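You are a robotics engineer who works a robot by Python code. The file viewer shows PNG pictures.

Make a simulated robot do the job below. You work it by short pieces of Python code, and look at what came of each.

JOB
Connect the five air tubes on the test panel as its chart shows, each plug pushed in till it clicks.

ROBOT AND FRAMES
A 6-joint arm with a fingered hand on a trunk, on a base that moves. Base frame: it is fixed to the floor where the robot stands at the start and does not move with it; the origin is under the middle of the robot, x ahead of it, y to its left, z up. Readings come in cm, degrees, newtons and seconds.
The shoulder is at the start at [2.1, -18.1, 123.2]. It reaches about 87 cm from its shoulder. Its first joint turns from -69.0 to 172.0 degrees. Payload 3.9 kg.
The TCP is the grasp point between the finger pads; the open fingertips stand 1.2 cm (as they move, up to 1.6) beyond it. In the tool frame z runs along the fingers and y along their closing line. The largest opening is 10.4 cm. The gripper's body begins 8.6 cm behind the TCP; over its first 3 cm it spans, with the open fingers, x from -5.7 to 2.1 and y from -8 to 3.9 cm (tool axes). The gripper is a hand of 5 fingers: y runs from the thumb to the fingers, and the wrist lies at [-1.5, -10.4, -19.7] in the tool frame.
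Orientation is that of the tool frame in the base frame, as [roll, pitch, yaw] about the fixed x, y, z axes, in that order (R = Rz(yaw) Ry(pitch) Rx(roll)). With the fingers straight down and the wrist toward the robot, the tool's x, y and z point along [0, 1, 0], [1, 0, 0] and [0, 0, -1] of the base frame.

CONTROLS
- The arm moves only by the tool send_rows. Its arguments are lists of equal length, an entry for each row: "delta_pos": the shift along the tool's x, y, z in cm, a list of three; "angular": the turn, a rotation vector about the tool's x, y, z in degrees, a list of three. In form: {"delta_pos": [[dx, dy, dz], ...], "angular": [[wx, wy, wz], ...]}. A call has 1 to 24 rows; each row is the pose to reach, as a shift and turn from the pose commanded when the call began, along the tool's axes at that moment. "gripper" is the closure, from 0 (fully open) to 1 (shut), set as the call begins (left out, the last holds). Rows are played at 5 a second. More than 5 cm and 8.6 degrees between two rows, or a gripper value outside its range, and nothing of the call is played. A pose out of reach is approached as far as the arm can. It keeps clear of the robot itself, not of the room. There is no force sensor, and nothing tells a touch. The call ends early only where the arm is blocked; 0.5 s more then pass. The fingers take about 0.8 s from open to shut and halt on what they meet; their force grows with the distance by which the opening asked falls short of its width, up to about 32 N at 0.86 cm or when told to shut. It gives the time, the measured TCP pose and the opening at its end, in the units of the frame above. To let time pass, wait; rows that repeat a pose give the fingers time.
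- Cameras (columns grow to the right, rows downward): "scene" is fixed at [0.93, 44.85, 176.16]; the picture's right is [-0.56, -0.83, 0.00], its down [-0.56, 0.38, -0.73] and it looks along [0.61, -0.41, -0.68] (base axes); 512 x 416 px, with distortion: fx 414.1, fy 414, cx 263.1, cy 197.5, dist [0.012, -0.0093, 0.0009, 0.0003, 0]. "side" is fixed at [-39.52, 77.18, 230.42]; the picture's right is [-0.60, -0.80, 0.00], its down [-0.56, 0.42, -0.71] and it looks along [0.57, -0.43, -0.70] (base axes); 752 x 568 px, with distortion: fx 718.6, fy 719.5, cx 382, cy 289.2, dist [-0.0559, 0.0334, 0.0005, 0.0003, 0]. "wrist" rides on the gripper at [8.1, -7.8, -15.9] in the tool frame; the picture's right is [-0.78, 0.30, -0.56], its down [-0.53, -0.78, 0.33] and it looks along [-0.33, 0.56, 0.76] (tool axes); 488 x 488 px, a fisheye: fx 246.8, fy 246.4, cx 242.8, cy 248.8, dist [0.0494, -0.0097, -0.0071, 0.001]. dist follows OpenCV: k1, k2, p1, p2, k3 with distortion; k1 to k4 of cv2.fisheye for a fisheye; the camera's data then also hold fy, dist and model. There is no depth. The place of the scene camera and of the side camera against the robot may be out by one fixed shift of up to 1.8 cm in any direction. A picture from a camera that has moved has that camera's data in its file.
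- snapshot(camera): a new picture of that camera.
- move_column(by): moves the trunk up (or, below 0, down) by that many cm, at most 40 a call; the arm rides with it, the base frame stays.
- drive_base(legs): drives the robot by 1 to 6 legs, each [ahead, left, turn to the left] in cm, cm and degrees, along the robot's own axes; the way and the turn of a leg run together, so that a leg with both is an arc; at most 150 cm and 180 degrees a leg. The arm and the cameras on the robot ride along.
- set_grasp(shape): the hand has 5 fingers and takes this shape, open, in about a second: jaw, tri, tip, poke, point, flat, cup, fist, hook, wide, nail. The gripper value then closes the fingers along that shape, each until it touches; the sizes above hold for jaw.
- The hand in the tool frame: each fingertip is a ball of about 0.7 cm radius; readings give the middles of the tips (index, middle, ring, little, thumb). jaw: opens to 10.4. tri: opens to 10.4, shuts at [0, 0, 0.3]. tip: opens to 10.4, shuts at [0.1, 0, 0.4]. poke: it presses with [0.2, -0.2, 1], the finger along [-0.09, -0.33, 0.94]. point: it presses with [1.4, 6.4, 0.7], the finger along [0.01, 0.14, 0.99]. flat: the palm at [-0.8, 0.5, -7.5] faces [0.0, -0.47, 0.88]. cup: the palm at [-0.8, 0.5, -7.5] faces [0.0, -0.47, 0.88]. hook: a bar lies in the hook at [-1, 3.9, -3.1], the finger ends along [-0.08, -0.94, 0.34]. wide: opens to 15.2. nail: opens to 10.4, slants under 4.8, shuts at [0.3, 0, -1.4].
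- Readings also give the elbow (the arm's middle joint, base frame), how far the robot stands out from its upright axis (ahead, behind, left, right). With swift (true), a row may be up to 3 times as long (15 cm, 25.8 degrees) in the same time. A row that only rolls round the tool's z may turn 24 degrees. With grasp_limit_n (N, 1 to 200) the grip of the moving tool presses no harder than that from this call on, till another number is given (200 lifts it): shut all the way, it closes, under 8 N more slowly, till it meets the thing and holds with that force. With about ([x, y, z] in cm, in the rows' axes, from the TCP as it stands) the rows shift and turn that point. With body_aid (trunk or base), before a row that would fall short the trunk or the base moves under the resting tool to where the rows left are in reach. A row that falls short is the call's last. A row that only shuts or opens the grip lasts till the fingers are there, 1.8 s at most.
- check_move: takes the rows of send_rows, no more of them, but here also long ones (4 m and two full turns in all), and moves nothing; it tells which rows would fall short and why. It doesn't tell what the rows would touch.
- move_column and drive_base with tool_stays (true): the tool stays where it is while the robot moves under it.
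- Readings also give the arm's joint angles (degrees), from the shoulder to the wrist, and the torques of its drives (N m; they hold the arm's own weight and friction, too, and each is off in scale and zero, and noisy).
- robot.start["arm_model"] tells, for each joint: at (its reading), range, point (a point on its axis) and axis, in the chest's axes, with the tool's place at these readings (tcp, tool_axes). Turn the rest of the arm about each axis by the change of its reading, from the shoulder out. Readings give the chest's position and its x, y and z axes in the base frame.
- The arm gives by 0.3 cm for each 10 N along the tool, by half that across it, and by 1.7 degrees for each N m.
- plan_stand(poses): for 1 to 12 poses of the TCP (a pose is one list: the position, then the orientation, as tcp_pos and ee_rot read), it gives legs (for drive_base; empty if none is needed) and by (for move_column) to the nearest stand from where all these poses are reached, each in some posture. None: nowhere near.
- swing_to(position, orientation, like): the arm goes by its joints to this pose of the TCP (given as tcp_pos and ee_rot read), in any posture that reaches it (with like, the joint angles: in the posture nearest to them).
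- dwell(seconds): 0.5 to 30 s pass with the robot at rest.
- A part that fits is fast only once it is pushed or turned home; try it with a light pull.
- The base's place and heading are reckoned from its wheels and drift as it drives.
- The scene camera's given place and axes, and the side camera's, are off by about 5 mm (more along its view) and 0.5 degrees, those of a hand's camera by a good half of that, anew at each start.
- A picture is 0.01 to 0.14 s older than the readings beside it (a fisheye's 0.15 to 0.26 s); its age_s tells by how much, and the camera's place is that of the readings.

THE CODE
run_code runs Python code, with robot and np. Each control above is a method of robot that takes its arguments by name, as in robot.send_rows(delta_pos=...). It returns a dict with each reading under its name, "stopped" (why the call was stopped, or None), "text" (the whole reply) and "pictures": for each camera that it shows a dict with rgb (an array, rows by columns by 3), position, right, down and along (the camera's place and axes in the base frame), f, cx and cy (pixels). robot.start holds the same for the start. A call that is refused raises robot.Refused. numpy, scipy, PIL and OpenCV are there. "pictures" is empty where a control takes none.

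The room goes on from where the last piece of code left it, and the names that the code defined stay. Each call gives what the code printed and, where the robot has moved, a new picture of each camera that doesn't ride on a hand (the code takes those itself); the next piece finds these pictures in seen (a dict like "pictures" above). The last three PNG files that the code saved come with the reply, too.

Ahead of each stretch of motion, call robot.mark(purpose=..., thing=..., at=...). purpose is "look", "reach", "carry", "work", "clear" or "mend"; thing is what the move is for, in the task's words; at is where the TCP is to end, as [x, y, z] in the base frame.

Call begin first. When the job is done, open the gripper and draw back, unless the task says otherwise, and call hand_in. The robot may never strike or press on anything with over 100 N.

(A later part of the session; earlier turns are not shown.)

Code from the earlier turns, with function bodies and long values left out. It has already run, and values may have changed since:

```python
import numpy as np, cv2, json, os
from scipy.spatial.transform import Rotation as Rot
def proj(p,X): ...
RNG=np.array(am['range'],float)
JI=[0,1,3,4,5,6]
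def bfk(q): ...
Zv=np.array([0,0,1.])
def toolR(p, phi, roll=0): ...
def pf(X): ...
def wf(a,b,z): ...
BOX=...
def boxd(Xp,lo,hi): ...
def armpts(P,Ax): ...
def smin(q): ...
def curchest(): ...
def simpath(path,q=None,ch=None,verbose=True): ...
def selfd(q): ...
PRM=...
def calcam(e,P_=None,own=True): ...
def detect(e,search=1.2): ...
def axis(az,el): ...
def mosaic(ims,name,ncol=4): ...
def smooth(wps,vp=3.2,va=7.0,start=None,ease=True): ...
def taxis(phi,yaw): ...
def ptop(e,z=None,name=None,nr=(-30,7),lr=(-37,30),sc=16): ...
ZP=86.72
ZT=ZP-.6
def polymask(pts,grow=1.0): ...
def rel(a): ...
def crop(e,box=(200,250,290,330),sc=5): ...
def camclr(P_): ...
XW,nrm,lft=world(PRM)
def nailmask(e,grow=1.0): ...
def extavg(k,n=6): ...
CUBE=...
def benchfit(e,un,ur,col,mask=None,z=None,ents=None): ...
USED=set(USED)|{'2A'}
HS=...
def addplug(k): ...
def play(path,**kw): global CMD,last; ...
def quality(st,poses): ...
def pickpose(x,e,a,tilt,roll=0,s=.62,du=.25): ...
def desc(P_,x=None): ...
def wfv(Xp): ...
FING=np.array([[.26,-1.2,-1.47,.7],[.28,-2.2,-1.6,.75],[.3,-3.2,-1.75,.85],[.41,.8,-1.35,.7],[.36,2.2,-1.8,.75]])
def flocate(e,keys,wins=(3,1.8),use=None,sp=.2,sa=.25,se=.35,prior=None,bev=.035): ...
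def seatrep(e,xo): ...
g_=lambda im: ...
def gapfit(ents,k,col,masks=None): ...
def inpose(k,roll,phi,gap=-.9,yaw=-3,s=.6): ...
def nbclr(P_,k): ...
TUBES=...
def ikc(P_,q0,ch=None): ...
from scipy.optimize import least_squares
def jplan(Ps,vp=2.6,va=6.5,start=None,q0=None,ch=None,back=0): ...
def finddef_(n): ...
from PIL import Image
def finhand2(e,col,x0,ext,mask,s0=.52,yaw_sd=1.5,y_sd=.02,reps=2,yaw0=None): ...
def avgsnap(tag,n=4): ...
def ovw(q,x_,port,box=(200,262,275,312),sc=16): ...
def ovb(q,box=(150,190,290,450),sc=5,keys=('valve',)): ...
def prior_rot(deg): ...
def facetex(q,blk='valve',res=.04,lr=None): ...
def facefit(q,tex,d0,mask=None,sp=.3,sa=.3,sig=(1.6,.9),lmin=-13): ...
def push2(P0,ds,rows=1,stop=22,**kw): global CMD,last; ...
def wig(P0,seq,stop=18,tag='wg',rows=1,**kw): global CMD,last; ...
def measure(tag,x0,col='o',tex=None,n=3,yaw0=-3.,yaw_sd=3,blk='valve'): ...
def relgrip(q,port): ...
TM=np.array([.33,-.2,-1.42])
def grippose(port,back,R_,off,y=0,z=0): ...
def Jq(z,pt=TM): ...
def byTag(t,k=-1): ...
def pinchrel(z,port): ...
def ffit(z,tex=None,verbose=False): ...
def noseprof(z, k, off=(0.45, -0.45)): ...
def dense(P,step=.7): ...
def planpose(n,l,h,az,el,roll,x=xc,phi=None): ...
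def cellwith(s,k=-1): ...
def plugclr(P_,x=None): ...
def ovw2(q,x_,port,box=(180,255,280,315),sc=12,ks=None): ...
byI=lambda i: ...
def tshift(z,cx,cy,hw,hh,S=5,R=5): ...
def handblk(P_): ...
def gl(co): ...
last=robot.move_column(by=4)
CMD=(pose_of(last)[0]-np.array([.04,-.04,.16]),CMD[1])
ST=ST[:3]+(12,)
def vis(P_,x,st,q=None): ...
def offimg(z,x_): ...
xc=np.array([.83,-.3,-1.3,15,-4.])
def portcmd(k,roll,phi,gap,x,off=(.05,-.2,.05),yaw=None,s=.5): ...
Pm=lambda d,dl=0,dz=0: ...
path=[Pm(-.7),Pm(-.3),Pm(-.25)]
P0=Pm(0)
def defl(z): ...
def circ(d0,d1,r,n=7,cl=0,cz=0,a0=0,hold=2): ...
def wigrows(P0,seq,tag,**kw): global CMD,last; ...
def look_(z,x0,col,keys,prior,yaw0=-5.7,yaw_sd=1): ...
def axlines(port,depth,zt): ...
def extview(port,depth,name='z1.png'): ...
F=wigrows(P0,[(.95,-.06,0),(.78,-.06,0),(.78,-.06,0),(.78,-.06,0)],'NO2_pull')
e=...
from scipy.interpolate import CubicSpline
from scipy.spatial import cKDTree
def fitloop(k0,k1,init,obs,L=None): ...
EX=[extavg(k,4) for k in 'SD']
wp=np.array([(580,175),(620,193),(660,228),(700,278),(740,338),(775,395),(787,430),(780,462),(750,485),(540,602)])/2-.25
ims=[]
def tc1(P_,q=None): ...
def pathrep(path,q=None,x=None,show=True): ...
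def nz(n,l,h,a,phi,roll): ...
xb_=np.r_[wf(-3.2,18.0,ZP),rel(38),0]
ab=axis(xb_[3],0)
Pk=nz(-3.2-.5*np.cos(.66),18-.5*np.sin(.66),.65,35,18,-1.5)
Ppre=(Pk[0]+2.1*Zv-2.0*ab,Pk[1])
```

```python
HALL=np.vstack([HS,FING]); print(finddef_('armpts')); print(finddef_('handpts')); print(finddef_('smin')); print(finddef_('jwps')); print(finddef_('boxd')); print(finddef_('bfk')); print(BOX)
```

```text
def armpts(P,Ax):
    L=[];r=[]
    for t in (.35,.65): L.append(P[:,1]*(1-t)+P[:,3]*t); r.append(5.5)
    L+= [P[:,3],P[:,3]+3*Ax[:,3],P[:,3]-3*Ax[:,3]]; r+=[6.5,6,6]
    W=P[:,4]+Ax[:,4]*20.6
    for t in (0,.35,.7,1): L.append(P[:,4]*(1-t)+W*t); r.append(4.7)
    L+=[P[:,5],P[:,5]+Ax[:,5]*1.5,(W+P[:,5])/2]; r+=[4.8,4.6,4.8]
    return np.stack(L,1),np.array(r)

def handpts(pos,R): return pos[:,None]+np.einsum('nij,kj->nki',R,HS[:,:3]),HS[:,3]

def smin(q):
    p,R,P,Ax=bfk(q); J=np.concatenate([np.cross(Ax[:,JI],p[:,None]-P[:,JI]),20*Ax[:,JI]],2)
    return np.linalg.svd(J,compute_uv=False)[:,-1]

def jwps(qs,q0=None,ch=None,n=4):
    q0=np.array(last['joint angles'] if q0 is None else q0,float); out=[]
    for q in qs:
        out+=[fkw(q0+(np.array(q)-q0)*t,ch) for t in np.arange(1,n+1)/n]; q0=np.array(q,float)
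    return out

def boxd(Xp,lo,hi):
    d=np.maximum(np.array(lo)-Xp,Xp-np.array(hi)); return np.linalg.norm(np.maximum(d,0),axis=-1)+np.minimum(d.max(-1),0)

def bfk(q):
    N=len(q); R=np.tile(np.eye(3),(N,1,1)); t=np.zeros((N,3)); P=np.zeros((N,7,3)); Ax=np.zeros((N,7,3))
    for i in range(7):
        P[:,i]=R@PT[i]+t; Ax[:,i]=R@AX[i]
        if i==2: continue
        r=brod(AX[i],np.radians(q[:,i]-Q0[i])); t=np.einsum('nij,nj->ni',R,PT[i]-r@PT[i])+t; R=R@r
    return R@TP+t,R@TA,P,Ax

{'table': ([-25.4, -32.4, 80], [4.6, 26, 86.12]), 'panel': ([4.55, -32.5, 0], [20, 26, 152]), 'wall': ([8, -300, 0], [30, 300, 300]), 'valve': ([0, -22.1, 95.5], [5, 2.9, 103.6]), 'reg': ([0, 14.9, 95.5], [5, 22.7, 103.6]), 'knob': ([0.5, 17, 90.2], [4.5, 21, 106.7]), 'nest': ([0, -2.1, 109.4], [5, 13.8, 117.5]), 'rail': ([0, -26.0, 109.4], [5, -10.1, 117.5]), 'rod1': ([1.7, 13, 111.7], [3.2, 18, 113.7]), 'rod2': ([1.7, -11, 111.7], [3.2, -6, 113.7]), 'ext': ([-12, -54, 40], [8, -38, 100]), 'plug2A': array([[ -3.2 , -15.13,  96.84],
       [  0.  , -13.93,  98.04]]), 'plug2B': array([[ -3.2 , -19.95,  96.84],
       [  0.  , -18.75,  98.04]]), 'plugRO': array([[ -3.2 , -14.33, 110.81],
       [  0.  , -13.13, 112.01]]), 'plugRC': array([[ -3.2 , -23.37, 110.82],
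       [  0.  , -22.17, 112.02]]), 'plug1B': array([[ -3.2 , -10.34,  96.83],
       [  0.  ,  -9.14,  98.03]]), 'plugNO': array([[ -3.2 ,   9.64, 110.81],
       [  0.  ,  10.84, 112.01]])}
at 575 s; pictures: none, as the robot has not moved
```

```python
def evalq(Q,xp=None):
    c,Rc=curchest(); p,R,P,Ax=bfk(Q); pw=p@Rc.T+c; Rw=Rc@R
    H=HALL if xp is None else np.vstack([HALL]+[np.r_[xp[:3]+s*taxis(*xp[3:5]),r] for s,r in ((2.1,.25),(1.2,.63),(0,.63))])
    X=pf((pw[:,None]+np.einsum('nij,kj->nki',Rw,H[:,:3])).reshape(-1,3)).reshape(len(Q),-1,3); ap,ar=armpts(P,Ax); Aq=pf((ap@Rc.T+c).reshape(-1,3)).reshape(len(Q),-1,3)
    Cq=pf((pw[:,None]+np.einsum('nij,kj->nki',Rw,CUBE)).reshape(-1,3)).reshape(len(Q),-1,3)
    T=cKDTree(np.vstack(list(TUBES.values())))
    o={}; o['tubeH']=(T.query(X)[0]-H[:,3]-.26).min(1); o['tubeA']=(T.query(Aq)[0]-ar-.26).min(1)
    bx=[b for k,b in BOX.items() if k!='table']
    o['blk']=np.min([(boxd(X,*b)-H[:,3]).min(1) for b in bx],0); o['cam']=np.min([boxd(Cq,*b).min(1) for b in BOX.values()],0)
    o['bench']=(boxd(X,*BOX['table'])-H[:,3]).min(1); o['arm']=np.min([(boxd(Aq,*b)-ar).min(1) for b in BOX.values()],0)
    o['smin']=smin(Q); o['marg']=np.minimum(Q-RNG[:,0],RNG[:,1]-Q)[:,JI].min(1); o['self']=selfd(Q); o['body']=(boxd(ap[:,2:],[-14,-13,-60],[12,13,5])-ar[2:]).min(1)
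    return o,pw,Rw
WANT=dict(tubeH=2.0,tubeA=1.0,blk=1.6,cam=2.0,bench=1.5,arm=3,smin=4.2,marg=7,self=9,body=3); WT=dict(tubeH=3,tubeA=2,blk=4,cam=4,bench=4,arm=2,smin=3,marg=.6,self=2,body=2)
def optpath(q0,q1,inits=(),K=4,N=30,want={},xp=None,extra=None,vp=3.2,va=7.5,start=None,end=None):
    q0=np.array(q0,float); q1=np.array(q1,float); ts=np.linspace(0,1,K+2); tt=np.linspace(0,1,N); W=dict(WANT,**want)
    oe,_,_=evalq(np.array([q0,q1]),xp); ramp=np.minimum(1,np.array([tt,1-tt])/.22)
    need={k:np.minimum(W[k],np.minimum(oe[k][0]-.05+ramp[0]*max(0,W[k]-oe[k][0])+(oe[k][0]>W[k])*99,oe[k][1]-.05+ramp[1]*max(0,W[k]-oe[k][1])+(oe[k][1]>W[k])*99)) for k in W}
    def Qof(v,t=tt):
        V=np.zeros((K,7)); V[:,JI]=v.reshape(K,6); return CubicSpline(ts,np.vstack([q0,V,q1]),bc_type='natural')(t)
    def rs(v):
        Q=Qof(v); o,pw,Rw=evalq(Q,xp); g=pw+Rw@TM; dR=Rot.from_matrix(Rw[1:]@Rw[:-1].transpose(0,2,1)).as_rotvec(degrees=True)
        r=[np.diff(g,axis=0).ravel()*.5,dR.ravel()*.16,np.diff(Q,axis=0).ravel()*.05,np.diff(g,2,axis=0).ravel()*1.5]+[WT[k]*np.maximum(0,need[k]-o[k]) for k in W]
        if extra: r.append(extra(tt,pf(g)-[0,0,ZT],Rw))
        return np.concatenate(r)
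    best=None
    for ini in (list(inits) or [[]]):
        pts=np.vstack([q0]+list(ini)+[q1]); v0=np.array([np.interp(ts[1:-1],np.linspace(0,1,len(pts)),pts[:,j]) for j in JI]).T.ravel()
        f=least_squares(rs,v0,diff_step=None,x_scale=10,max_nfev=40)
        if best is None or f.cost<best.cost: best=f
    Q=Qof(best.x,np.linspace(0,1,60)); o,pw,Rw=evalq(Q,xp); print('cost %.1f'%best.cost,{k:round(float(v.min()),1) for k,v in o.items()})
    w=[(p_,R_) for p_,R_ in zip(pw,Rw)]; st_=start or CMD; d0=st_[0]-w[0][0]; d1=(end[0]-w[-1][0]) if end else 0*d0; u=np.linspace(0,1,60)
    w=[(p_+d0*(1-t)+d1*t,R_) for (p_,R_),t in zip(w,u)]
    if end: w[-1]=end
    return smooth(w[3::4][:-1]+[w[-1]],vp,va,start=st_)
qn0,_=ikc(CMD,last['joint angles']); sc,qq=quality(ST,[Ppre]); q1=qq[0]; print(sc,q1.round(0),qn0.round(0))
def near_q(P_,q): return ikc(P_,q)[0]
qa=near_q(nz(-5,9,31,0,27,52),qn0); qb=near_q(nz(-10,21,24,10,27,15),q1)
import time; t0=time.time()
path=optpath(qn0,q1,inits=[[qa,qb]],end=Ppre)+[Ppre]*3; print(time.time()-t0); pathrep(path);
```

```text
[14.7] [ 20.  10.   0.  66. -28. -65.  93.] [ 27.  53.   0.  92.  61. -96. 142.]
cost 11.2 {'tubeH': 1.4, 'tubeA': 8.3, 'blk': 1.0, 'cam': 4.4, 'bench': 1.3, 'arm': 10.2, 'smin': 5.2, 'marg': 6.9, 'self': 12.5, 'body': 3.9}
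17.177308320999146
q_end [ 20.  11.  68. -27. -66.  92.] err 0.00 armclr 10.9 handclr 1.8 smin 5.2 maxstep 12 margin 7
[-3.5  8.5 26.9] [-8.   4.2 56.3] smin 5.4 (1.4, 'o2', 25) (2.3, 'plugNO') cam 4.6 self 16
[-3.9  8.9 27.9] [-5.5  6.9 53.1] smin 5.3 (1.6, 'o2', 25) (2.9, 'plugNO') cam 5.3 self 16
[-4.5  9.7 29.1] [-1.7 10.5 48.3] smin 5.2 (2.3, 'o2', 26) (2.7, 'plugNO') cam 6.4 self 16
[-4.9 10.9 29.9] [ 2.6 14.  43.3] smin 5.3 (2.5, 'o2', 26) (2.4, 'plugNO') cam 7.4 self 15
[-5.3 12.8 30. ] [ 7.4 16.9 37.9] smin 5.6 (2.1, 'o2', 12) (2.0, 'plugNO') cam 8.5 self 15
[-5.7 15.1 29.3] [12.4 18.7 32.3] smin 6.2 (1.9, 'o2', 12) (1.8, 'plugNO') cam 9.5 self 15
[-6.  17.1 27.7] [16.9 18.8 27.1] smin 7.0 (2.0, 'o2', 13) (2.1, 'plugNO') cam 10.2 self 14
[-6.1 18.3 25.3] [20.6 17.7 22.4] smin 7.9 (1.6, 'o2', 13) (1.9, 'plugNO') cam 10.3 self 13
[-6.  18.8 22.4] [23.7 16.  18.3] smin 8.7 (2.3, 'o2', 13) (2.3, 'plugNO') cam 10.3 self 13
[-5.9 18.9 19.5] [26.3 14.2 14.7] smin 9.4 (2.4, 'o2', 7) (3.5, 'plugNO') cam 10.2 self 13
[-5.8 18.7 16.7] [28.6 12.5 11.4] smin 10.0 (3.2, 'o2', 7) (3.5, 'reg') cam 10.1 self 13
[-5.6 18.3 13.8] [30.8 10.7  8.2] smin 10.3 (4.0, 'o2', 4) (3.2, 'reg') cam 9.7 self 13
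[-5.4 17.8 11. ] [32.8  8.8  5.3] smin 10.4 (4.8, 'o2', 4) (3.0, 'reg') cam 9.2 self 12
[-5.2 17.3  8.2] [34.8  6.9  2.7] smin 10.3 (6.0, 'o2', 4) (2.8, 'reg') cam 8.1 self 12
[-5.1 16.8  5.4] [36.9  4.8  0.3] smin 9.9 (7.5, 'o2', 3) (3.3, 'reg') cam 7.0 self 12
[-5.  16.5  3.4] [38.5  3.4 -1.2] smin 9.4 (8.1, 'o2', 'arm10') (3.8, 'reg') cam 6.3 self 12
[-5.1 16.3  2.7] [39.1  2.9 -1.7] smin 9.3 (8.2, 'o2', 'arm10') (3.8, 'reg') cam 6.2 self 12
[-5.1 16.3  2.7] [39.1  2.9 -1.7] smin 9.3 (8.2, 'o2', 'arm10') (3.8, 'reg') cam 6.2 self 12
[-5.1 16.3  2.7] [39.1  2.9 -1.7] smin 9.3 (8.2, 'o2', 'arm10') (3.8, 'reg') cam 6.2 self 12
[-5.1 16.3  2.7] [39.1  2.9 -1.7] smin 9.3 (8.2, 'o2', 'arm10') (3.8, 'reg') cam 6.2 self 12
at 575 s; pictures: none, as the robot has not moved
```

```python
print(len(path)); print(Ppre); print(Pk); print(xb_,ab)
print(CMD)
for nm in ['play','avgsnap','flocate','benchfit','pickpose','seatrep','finhand2','portcmd','aim','wigrows','circ','toolRy']:
    try:
        print('-----',nm); print(finddef_(nm))
    except Exception as ex: print(nm,ex)
```

```text
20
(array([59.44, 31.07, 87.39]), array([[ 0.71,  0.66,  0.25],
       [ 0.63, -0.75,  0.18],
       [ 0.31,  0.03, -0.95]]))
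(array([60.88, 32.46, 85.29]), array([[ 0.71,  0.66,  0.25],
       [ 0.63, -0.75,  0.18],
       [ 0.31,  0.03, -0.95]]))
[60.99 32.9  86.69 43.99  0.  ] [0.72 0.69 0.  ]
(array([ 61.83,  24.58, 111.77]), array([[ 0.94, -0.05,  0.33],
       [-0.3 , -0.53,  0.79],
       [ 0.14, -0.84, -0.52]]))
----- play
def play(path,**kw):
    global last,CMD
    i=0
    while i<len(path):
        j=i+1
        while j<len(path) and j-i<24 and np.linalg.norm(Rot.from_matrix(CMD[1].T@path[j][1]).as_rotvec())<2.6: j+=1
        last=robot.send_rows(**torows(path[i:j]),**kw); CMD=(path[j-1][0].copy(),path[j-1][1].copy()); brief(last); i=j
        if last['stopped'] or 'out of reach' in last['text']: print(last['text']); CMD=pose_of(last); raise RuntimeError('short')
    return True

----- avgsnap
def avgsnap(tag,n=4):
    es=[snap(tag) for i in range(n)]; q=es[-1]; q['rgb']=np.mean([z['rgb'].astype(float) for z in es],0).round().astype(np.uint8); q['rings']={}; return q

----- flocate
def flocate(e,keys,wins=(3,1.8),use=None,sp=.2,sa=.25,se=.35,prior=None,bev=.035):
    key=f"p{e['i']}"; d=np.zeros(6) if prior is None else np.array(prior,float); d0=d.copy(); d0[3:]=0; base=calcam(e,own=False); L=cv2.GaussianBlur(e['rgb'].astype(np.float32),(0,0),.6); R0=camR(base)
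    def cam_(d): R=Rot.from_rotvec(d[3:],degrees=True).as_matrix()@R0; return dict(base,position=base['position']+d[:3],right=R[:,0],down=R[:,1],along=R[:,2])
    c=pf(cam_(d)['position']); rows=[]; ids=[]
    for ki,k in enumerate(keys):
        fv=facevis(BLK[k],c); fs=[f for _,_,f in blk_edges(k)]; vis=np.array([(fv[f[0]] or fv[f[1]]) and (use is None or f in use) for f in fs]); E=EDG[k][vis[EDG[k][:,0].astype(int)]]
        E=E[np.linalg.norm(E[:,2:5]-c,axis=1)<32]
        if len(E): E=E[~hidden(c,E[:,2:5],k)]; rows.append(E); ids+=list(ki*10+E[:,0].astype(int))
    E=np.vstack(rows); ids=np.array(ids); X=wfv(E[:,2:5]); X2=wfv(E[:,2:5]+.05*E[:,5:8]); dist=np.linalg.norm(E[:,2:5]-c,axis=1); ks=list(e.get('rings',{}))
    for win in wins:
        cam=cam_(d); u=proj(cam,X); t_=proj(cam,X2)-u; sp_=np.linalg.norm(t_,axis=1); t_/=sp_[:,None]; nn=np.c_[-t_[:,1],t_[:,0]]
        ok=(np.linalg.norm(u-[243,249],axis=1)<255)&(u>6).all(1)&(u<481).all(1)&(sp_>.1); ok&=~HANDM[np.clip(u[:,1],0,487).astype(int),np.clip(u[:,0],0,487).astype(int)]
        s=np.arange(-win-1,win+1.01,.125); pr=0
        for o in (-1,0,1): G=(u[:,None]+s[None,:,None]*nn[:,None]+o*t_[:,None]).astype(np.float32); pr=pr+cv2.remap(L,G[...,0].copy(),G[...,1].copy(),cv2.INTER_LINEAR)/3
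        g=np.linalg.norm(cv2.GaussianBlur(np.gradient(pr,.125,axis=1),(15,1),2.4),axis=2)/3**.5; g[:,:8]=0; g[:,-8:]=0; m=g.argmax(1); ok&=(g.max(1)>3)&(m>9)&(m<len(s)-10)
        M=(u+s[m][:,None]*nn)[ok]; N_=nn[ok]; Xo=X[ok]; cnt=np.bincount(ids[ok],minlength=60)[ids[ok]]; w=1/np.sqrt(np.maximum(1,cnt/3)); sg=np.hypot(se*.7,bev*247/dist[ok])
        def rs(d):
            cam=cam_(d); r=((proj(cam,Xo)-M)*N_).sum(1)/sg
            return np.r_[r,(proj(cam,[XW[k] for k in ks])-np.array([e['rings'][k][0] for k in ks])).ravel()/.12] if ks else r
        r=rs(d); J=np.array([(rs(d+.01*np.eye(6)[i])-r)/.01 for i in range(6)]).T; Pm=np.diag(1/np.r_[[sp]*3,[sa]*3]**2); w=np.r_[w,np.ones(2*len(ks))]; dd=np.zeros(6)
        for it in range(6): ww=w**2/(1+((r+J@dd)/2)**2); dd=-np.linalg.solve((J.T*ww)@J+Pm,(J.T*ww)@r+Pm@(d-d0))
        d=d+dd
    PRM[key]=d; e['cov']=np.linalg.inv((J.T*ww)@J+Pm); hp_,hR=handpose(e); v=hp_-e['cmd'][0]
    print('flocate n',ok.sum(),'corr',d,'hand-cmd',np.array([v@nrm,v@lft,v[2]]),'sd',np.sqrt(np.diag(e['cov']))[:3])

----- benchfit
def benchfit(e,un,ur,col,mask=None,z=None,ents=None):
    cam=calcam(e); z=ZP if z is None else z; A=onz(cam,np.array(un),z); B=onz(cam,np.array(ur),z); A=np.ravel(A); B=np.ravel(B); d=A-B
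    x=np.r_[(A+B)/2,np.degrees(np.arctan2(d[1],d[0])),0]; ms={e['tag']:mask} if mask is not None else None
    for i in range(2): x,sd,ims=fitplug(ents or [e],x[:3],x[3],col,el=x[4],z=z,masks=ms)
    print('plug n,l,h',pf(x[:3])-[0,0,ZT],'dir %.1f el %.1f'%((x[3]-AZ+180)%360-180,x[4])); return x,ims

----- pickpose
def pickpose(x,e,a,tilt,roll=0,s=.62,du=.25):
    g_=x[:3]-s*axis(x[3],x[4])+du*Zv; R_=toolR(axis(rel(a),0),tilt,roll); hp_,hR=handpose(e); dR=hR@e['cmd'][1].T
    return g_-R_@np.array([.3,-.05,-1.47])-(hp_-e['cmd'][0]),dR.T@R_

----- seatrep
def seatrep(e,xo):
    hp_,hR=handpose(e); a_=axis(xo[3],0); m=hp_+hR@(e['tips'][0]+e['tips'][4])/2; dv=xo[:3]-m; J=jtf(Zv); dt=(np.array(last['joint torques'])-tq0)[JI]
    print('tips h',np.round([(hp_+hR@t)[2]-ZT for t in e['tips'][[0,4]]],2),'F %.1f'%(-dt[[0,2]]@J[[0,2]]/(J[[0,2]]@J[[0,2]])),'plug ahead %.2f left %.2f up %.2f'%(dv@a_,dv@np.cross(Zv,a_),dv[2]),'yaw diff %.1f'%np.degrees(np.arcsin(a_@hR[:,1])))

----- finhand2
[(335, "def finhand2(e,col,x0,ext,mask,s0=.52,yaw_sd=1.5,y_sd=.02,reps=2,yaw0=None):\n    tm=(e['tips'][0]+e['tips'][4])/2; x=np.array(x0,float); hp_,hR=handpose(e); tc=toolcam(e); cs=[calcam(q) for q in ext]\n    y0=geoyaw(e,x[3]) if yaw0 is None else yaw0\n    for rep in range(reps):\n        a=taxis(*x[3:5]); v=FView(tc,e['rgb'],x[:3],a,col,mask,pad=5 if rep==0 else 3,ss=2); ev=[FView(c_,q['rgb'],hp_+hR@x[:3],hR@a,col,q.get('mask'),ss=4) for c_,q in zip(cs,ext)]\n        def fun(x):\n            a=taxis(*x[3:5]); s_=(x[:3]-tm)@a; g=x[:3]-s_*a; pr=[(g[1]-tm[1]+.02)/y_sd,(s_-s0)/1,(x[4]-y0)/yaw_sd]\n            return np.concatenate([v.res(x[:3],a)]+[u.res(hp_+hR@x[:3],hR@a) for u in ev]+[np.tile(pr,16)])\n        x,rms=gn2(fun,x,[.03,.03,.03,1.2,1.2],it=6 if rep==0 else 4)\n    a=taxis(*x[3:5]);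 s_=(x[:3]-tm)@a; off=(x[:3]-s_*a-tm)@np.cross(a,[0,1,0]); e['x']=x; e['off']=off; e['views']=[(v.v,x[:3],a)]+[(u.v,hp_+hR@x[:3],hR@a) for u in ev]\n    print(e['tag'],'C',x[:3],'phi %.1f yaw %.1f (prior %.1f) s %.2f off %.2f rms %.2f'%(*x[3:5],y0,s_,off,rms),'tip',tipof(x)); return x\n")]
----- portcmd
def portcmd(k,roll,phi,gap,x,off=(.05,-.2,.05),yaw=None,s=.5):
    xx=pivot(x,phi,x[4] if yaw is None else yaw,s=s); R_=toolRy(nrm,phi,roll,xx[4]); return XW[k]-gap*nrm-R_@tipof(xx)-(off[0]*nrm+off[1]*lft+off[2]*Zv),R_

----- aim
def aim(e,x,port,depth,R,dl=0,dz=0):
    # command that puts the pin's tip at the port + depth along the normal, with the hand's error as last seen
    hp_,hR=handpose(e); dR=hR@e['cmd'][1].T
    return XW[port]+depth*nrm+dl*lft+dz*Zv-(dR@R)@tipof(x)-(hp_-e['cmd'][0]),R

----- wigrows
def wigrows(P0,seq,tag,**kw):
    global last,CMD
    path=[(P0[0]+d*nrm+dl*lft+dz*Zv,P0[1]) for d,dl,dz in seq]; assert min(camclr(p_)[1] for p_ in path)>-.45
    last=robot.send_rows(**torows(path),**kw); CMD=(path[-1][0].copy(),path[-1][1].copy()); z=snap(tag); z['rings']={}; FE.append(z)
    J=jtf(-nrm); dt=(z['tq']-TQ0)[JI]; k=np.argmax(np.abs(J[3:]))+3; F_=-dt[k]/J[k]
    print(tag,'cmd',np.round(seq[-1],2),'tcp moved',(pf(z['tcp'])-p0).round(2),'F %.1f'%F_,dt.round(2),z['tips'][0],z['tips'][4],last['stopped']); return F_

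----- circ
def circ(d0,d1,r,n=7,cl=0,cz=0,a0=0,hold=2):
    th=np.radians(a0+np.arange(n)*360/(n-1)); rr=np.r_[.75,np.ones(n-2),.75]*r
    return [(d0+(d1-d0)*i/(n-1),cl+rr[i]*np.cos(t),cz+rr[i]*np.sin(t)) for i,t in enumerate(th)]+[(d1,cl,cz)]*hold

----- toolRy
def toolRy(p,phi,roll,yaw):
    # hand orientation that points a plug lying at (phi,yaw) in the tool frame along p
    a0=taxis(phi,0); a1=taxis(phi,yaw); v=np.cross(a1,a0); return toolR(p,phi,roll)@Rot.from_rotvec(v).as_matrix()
at 575 s; pictures: none, as the robot has not moved
```

```python
robot.mark(purpose='reach',thing='blue plug for VALVE 1A',at=list(map(float,Pk[0])))
play(path,gripper=.755)
e=avgsnap('b2pre'); 
try: flocate(e,['reg','valve'],sp=.3)
except Exception as ex: print('floc',ex)
from PIL import Image
Image.fromarray(e['rgb']).resize((976,976),Image.LANCZOS).save('/tmp/w.png')
print(proj(calcam(e),[xb_[:3]+.6*ab,xb_[:3]-.6*ab]))
print(finddef_('fitplug')); print(finddef_('nailmask')); print(finddef_('bluemask'))
```

```text
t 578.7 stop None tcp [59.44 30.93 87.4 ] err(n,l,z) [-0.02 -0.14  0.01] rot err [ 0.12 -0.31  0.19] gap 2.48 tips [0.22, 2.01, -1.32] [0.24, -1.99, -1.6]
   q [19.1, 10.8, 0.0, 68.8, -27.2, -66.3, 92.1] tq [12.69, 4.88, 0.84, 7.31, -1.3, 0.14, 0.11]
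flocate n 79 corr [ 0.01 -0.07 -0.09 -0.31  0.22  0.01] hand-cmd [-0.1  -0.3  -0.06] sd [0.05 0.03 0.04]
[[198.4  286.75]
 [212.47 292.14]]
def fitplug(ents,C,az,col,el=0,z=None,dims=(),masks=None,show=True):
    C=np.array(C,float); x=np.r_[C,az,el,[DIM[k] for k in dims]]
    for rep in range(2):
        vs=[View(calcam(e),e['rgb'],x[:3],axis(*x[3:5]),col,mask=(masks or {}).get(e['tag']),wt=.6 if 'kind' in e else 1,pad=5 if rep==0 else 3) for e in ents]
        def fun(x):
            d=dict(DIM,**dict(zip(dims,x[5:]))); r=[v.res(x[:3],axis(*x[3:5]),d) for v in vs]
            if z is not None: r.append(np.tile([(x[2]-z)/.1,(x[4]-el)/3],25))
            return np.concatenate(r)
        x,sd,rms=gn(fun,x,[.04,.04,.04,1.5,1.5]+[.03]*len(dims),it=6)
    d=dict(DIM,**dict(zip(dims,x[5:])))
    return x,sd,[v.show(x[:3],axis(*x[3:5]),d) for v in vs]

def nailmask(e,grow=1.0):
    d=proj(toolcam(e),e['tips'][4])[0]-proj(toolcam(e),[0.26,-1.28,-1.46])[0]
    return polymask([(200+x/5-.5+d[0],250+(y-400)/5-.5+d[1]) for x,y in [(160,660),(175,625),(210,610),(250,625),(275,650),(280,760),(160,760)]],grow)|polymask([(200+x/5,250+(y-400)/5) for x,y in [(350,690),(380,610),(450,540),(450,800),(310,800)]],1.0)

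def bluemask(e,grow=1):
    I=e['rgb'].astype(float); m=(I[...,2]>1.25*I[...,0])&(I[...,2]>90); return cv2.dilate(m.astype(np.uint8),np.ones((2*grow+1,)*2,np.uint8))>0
at 579 s; pictures: scene, side, w.png
```

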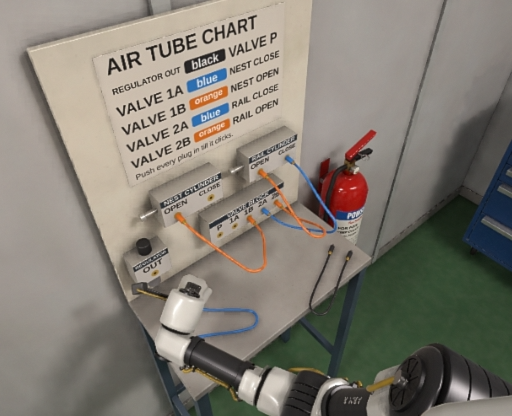

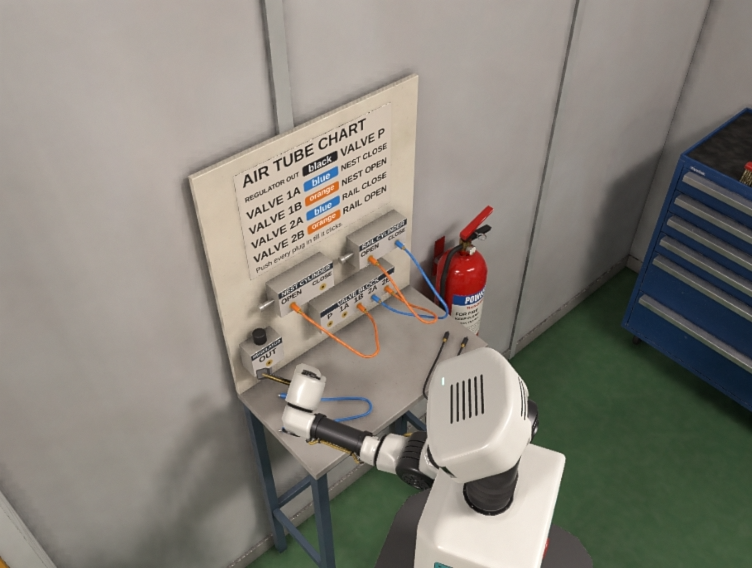

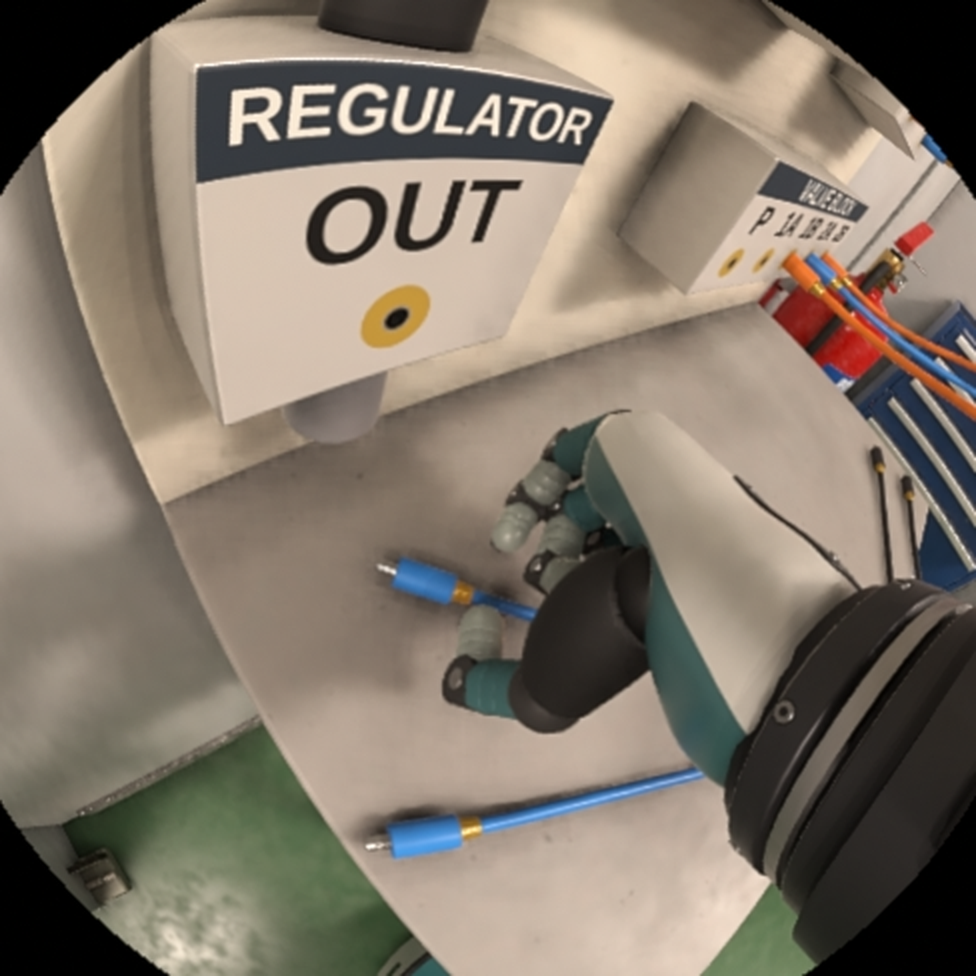

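```python
mk=polymask([(228,300),(252,300),(254,335),(226,335)],1.0)
x,ims=benchfit(e,(198,287),(227,296),'blue',mk)
xB=x.copy()
print(type(ims[0]))
try:
    ims[0].save('/tmp/f.png')
except Exception as ex:
    Image.fromarray(np.asarray(ims[0])).save('/tmp/f.png')
print(cellwith('pickpose(')[-1] if isinstance(cellwith('pickpose('),list) else cellwith('pickpose('))
```

```text
plug n,l,h [-3.36 17.44  0.52] dir 39.6 el -0.8
<class 'numpy.ndarray'>
mk=polymask([(228,300),(252,300),(254,335),(226,335)],1.0)
x,ims=benchfit(e,(198,287),(227,296),'blue',mk)
xB=x.copy()
print(type(ims[0]))
try:
    ims[0].save('/tmp/f.png')
except Exception as ex:
    Image.fromarray(np.asarray(ims[0])).save('/tmp/f.png')
print(cellwith('pickpose(')[-1] if isinstance(cellwith('pickpose('),list) else cellwith('pickpose('))
at 579 s; pictures: f.png
```

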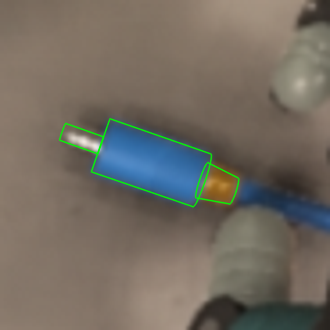

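```python
print(finddef_('cellwith'))
import gc
cands=[k for k,v in globals().items() if isinstance(v,(list,dict)) and k.isupper()]
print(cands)
print(finddef_('finddef_'))
```

```text
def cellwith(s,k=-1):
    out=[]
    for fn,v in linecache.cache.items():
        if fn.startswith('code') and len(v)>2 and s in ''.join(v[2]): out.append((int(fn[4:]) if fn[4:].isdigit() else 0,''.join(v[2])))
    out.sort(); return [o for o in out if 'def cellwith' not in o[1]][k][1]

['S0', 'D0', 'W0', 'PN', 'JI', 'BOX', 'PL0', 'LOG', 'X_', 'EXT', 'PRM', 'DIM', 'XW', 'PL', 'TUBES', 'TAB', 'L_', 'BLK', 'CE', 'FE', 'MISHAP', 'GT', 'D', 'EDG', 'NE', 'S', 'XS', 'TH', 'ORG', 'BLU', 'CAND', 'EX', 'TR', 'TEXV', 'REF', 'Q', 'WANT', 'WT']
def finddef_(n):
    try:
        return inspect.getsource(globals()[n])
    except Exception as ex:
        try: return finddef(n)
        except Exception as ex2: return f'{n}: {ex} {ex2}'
at 579 s; pictures: none, as the robot has not moved
```

```python
for k in (-3,-4,-5):
    print('=====',k); print(cellwith('pickpose(',k))
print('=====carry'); print(cellwith('portcmd(',-1)); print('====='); print(cellwith('portcmd(',-2))
```

```text
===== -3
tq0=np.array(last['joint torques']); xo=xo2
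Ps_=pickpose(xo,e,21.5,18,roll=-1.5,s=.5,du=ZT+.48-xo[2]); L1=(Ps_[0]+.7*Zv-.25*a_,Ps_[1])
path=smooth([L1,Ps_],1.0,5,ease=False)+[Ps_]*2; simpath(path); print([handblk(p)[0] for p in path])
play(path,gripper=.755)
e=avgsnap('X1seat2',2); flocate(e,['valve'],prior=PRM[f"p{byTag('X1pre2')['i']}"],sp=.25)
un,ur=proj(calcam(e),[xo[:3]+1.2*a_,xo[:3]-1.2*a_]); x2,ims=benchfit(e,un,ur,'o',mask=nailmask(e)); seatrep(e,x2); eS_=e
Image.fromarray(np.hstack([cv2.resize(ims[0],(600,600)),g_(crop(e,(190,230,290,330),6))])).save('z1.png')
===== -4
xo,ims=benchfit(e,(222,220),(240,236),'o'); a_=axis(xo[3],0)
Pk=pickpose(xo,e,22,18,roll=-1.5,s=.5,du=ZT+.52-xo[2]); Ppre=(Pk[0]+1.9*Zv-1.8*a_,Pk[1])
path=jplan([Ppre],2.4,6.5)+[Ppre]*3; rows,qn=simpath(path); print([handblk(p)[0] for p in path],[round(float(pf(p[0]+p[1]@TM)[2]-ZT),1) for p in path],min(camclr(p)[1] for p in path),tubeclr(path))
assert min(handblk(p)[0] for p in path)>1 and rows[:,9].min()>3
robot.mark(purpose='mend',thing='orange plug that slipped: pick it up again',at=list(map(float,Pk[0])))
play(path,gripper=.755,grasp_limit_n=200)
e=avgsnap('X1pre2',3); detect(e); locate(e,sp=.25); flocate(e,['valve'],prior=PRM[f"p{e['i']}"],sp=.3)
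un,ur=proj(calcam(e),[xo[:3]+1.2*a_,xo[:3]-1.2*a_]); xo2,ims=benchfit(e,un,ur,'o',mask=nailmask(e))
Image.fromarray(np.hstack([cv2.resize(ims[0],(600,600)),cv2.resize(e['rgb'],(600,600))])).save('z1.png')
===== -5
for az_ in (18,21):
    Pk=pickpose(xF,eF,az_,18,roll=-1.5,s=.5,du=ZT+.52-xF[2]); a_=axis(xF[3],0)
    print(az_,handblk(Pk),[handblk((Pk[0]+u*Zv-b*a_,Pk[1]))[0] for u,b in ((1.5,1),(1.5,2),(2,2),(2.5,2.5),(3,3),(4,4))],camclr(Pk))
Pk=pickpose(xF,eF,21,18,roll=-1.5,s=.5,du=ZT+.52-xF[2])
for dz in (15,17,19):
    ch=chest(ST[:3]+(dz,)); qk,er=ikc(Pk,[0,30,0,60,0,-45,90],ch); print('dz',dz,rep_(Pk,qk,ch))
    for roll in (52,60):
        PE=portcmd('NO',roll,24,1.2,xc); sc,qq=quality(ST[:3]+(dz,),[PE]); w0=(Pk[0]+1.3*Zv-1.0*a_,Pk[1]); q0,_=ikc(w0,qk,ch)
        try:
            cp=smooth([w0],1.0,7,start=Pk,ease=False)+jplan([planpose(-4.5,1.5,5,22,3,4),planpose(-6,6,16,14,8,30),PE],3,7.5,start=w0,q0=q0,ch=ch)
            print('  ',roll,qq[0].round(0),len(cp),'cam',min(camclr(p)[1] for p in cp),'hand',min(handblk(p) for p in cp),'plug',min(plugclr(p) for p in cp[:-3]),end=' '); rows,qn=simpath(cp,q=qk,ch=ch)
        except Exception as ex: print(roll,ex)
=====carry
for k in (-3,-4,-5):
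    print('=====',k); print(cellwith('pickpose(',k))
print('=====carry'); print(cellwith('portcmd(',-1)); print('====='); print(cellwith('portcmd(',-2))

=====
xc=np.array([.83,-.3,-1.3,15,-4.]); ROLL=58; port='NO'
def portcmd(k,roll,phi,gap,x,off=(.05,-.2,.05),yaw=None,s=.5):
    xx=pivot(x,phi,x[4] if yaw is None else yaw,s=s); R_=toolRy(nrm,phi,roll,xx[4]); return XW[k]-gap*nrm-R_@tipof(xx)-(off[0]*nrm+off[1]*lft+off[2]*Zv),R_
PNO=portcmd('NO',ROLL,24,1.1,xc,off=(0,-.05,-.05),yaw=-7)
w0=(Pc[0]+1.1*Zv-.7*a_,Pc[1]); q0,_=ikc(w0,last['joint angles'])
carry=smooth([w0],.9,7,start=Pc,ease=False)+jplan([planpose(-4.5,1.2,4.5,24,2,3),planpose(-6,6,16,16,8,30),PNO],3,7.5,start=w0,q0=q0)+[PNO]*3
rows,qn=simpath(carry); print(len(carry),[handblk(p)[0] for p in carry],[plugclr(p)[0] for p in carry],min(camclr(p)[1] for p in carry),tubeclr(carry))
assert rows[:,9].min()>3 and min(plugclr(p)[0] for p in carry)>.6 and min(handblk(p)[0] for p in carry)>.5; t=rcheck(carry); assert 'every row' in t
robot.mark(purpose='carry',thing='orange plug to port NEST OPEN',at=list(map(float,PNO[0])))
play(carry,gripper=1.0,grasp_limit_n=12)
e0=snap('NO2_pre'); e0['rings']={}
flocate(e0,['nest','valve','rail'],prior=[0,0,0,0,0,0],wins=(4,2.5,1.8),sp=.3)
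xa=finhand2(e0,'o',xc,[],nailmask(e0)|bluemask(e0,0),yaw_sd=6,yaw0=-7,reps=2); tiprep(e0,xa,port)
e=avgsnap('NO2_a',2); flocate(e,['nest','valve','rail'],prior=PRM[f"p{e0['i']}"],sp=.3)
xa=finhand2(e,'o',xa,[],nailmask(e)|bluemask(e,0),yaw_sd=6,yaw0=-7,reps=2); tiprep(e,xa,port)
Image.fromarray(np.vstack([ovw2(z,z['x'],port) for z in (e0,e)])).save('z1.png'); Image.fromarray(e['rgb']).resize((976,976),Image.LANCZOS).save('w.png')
at 579 s; pictures: none, as the robot has not moved
```

```python
print(cellwith('grasp_limit_n=5',-1)); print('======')
for nm in ['optpath','pathrep','tc1','quality','nz','planpose','handblk','plugclr','camclr','tubeclr']:
    print(finddef_(nm))
print(cellwith('xb_',-2)[:3000])
```

```text
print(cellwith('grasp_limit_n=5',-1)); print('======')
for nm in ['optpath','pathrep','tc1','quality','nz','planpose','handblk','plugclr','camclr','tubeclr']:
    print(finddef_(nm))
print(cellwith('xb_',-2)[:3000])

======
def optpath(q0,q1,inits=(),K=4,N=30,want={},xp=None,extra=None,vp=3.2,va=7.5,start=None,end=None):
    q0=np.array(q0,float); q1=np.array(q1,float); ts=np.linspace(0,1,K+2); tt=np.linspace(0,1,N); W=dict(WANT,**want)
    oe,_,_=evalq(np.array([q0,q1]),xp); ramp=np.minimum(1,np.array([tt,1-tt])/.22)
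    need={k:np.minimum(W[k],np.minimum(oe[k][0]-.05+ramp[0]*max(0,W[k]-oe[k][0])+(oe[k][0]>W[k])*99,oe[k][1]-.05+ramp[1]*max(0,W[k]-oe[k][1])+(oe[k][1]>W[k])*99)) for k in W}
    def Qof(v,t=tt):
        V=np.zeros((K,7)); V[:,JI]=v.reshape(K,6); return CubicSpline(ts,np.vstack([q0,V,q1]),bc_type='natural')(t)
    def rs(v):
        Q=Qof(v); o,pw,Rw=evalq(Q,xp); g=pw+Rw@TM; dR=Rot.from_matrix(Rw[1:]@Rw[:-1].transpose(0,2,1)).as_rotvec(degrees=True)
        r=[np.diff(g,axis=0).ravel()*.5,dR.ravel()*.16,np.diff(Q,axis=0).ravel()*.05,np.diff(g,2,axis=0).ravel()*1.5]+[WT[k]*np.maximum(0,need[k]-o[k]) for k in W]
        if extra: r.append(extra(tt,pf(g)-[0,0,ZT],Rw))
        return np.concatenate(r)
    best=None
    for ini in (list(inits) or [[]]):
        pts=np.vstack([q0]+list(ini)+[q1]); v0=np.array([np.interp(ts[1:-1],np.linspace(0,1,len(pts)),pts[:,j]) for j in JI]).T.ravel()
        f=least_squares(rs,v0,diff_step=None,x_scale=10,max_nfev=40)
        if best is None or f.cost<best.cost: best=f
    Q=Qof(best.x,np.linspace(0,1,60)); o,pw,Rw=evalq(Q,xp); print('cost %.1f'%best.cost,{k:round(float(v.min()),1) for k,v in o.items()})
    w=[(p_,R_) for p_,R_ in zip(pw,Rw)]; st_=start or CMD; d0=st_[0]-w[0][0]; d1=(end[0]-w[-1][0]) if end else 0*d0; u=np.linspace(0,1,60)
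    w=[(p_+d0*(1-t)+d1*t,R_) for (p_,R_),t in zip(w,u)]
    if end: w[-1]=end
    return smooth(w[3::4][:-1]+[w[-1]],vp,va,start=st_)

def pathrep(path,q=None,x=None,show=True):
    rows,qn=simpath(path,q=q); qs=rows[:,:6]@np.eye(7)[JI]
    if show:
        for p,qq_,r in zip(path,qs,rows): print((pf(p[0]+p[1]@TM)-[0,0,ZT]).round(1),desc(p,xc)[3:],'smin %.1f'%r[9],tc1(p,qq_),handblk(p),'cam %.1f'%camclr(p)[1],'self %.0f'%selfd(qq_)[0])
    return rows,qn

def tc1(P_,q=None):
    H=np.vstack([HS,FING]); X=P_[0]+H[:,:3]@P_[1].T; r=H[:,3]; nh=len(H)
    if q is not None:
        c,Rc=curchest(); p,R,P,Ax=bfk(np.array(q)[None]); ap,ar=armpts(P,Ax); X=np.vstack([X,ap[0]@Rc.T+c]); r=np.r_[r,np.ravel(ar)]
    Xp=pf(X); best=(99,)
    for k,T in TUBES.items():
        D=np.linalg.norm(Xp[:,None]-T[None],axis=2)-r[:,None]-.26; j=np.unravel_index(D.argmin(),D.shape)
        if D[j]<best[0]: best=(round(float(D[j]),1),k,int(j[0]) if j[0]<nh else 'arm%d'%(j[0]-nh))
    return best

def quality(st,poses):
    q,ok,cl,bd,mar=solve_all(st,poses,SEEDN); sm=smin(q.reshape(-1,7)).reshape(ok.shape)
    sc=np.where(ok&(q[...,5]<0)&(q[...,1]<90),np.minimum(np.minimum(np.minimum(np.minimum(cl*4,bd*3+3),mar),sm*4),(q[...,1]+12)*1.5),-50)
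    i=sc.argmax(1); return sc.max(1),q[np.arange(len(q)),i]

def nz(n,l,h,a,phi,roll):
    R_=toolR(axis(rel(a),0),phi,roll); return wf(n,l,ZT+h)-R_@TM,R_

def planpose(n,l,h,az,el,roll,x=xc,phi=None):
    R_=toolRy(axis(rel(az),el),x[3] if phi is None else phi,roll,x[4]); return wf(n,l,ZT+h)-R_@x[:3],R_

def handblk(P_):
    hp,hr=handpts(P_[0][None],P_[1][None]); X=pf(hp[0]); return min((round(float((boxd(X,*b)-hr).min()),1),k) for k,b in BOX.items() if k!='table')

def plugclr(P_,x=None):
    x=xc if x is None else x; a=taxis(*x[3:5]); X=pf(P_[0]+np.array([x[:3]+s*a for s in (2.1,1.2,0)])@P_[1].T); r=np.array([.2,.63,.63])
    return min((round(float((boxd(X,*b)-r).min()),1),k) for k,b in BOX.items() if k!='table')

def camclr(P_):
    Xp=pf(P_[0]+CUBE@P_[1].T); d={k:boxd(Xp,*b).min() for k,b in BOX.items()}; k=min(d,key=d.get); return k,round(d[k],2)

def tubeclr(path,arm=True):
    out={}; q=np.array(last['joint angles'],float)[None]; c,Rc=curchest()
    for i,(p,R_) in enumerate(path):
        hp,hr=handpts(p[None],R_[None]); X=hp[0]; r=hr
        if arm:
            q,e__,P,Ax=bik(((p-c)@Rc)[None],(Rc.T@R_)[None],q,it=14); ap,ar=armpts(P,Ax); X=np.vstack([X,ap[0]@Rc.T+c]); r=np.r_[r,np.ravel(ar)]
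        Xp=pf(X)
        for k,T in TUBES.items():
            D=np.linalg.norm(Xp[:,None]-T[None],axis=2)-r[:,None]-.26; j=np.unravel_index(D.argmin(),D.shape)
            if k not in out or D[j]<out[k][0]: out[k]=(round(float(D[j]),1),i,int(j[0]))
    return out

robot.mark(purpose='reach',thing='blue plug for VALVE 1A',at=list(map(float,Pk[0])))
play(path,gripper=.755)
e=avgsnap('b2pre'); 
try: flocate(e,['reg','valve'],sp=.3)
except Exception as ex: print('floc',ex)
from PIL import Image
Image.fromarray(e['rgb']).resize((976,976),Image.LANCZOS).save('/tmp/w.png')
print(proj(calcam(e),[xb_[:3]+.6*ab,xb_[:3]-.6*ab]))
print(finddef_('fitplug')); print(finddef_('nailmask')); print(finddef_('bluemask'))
at 579 s; pictures: none, as the robot has not moved
```

```python
tq0=np.array(last['joint torques']); xo=xB; a_=axis(xo[3],0)
Ps_=pickpose(xo,e,39.6-3.5,18,roll=-1.5,s=.5,du=ZT+.48-xo[2]); L1=(Ps_[0]+.7*Zv-.25*a_,Ps_[1])
path=smooth([L1,Ps_],1.0,5,ease=False)+[Ps_]*2; simpath(path); print([handblk(p) for p in path],[camclr(p) for p in path]); print(pf(Ps_[0])-pf(CMD[0]))
assert min(handblk(p)[0] for p in path)>.3 and min(camclr(p)[1] for p in path)>.3
ePre=e
play(path,gripper=.755)
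e=avgsnap('b2seat',2); flocate(e,['reg','valve'],prior=PRM[f"p{ePre['i']}"],sp=.25)
un,ur=proj(calcam(e),[xo[:3]+1.2*a_,xo[:3]-1.2*a_]); x2,ims=benchfit(e,un,ur,'blue',mask=nailmask(e)); seatrep(e,x2); eS_=e
Image.fromarray(np.hstack([cv2.resize(ims[0],(600,600)),g_(crop(e,(190,230,290,330),6))])).save('z1.png')
print(cellwith('grasp_limit_n=5',-3))
```

```text
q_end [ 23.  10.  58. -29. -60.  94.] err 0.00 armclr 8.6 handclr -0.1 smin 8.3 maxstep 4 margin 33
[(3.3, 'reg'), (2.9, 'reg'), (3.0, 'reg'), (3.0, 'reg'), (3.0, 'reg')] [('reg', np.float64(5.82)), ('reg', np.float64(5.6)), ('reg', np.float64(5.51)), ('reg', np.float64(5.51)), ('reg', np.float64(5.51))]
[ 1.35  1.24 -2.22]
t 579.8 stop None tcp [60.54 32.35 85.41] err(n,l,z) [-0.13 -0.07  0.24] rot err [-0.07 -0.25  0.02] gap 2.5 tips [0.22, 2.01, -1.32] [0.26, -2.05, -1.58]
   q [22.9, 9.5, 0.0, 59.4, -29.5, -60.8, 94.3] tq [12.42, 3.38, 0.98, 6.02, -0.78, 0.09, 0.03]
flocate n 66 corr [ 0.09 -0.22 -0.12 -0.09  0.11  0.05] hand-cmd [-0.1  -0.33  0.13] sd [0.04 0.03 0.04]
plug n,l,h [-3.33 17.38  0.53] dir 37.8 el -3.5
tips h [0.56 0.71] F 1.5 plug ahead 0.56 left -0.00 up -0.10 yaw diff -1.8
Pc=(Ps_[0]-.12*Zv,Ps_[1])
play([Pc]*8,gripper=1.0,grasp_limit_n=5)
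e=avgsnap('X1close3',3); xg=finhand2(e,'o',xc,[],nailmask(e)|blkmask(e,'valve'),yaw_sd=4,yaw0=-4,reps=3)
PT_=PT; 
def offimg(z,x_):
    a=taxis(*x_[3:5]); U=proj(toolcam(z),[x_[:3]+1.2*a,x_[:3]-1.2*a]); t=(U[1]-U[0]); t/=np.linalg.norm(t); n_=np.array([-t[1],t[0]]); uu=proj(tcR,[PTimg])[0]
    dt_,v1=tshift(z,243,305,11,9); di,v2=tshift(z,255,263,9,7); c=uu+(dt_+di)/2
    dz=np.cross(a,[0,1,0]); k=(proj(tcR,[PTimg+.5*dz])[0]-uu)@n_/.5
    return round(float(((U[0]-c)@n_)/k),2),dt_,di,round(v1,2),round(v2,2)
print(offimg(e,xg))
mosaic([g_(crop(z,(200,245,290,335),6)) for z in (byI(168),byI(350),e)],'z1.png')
at 580 s; pictures: scene, side, z1.png
```

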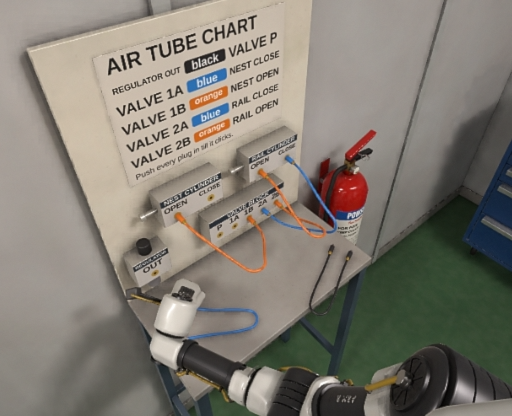

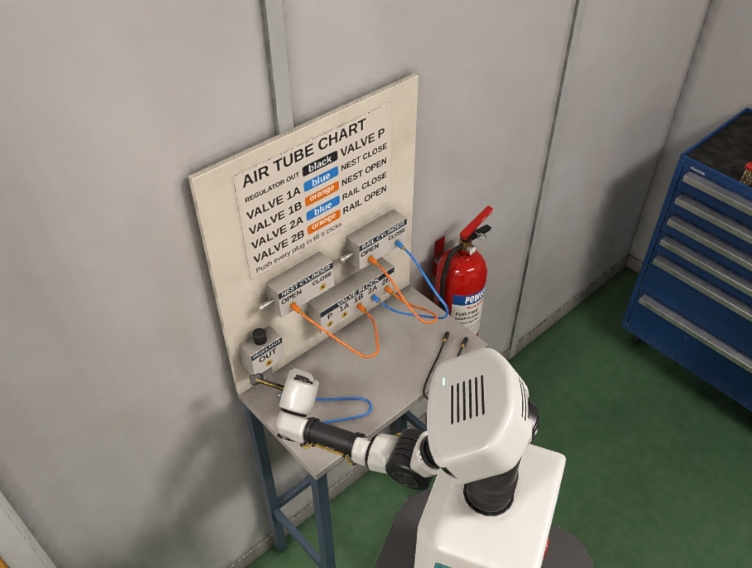

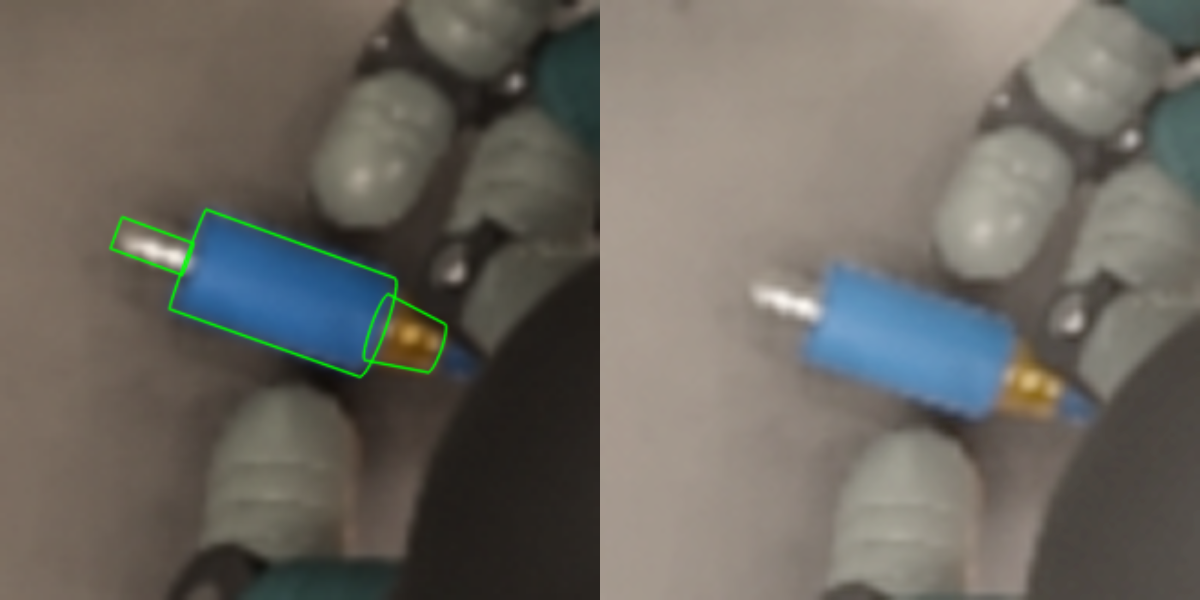

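```python
Pc=(Ps_[0]-.12*Zv,Ps_[1])
play([Pc]*8,gripper=1.0,grasp_limit_n=5)
e=avgsnap('b2close',3); xg=finhand2(e,'blue',xc,[],nailmask(e),yaw_sd=4,yaw0=-4,reps=3)
try: print(offimg(e,xg))
except Exception as ex: print(ex)
mosaic([g_(crop(z,(200,245,290,335),6)) for z in (byI(168),byTag('X1close3'),e)],'z1.png')
```

```text
t 581.8 stop None tcp [60.64 32.48 85.4 ] err(n,l,z) [-0.02  0.04  0.35] rot err [-0.01 -0.32  0.02] gap 0.74 tips [0.4, 1.03, -1.26] [0.32, -1.27, -1.6]
   q [23.0, 9.5, 0.0, 59.0, -29.6, -60.5, 94.5] tq [11.59, 3.66, 0.79, 5.42, -0.83, -0.04, 0.02]
b2close C [ 0.65 -0.22 -1.2 ] phi 18.7 yaw -5.5 (prior -4.0) s 0.36 off 0.13 rms 1.03 tip [ 2.63 -0.42 -0.53]
(0.07, array([-1. , -0.8]), array([-1.2, -1. ]), 0.59, 0.9)
at 582 s; pictures: scene, side, z1.png
```

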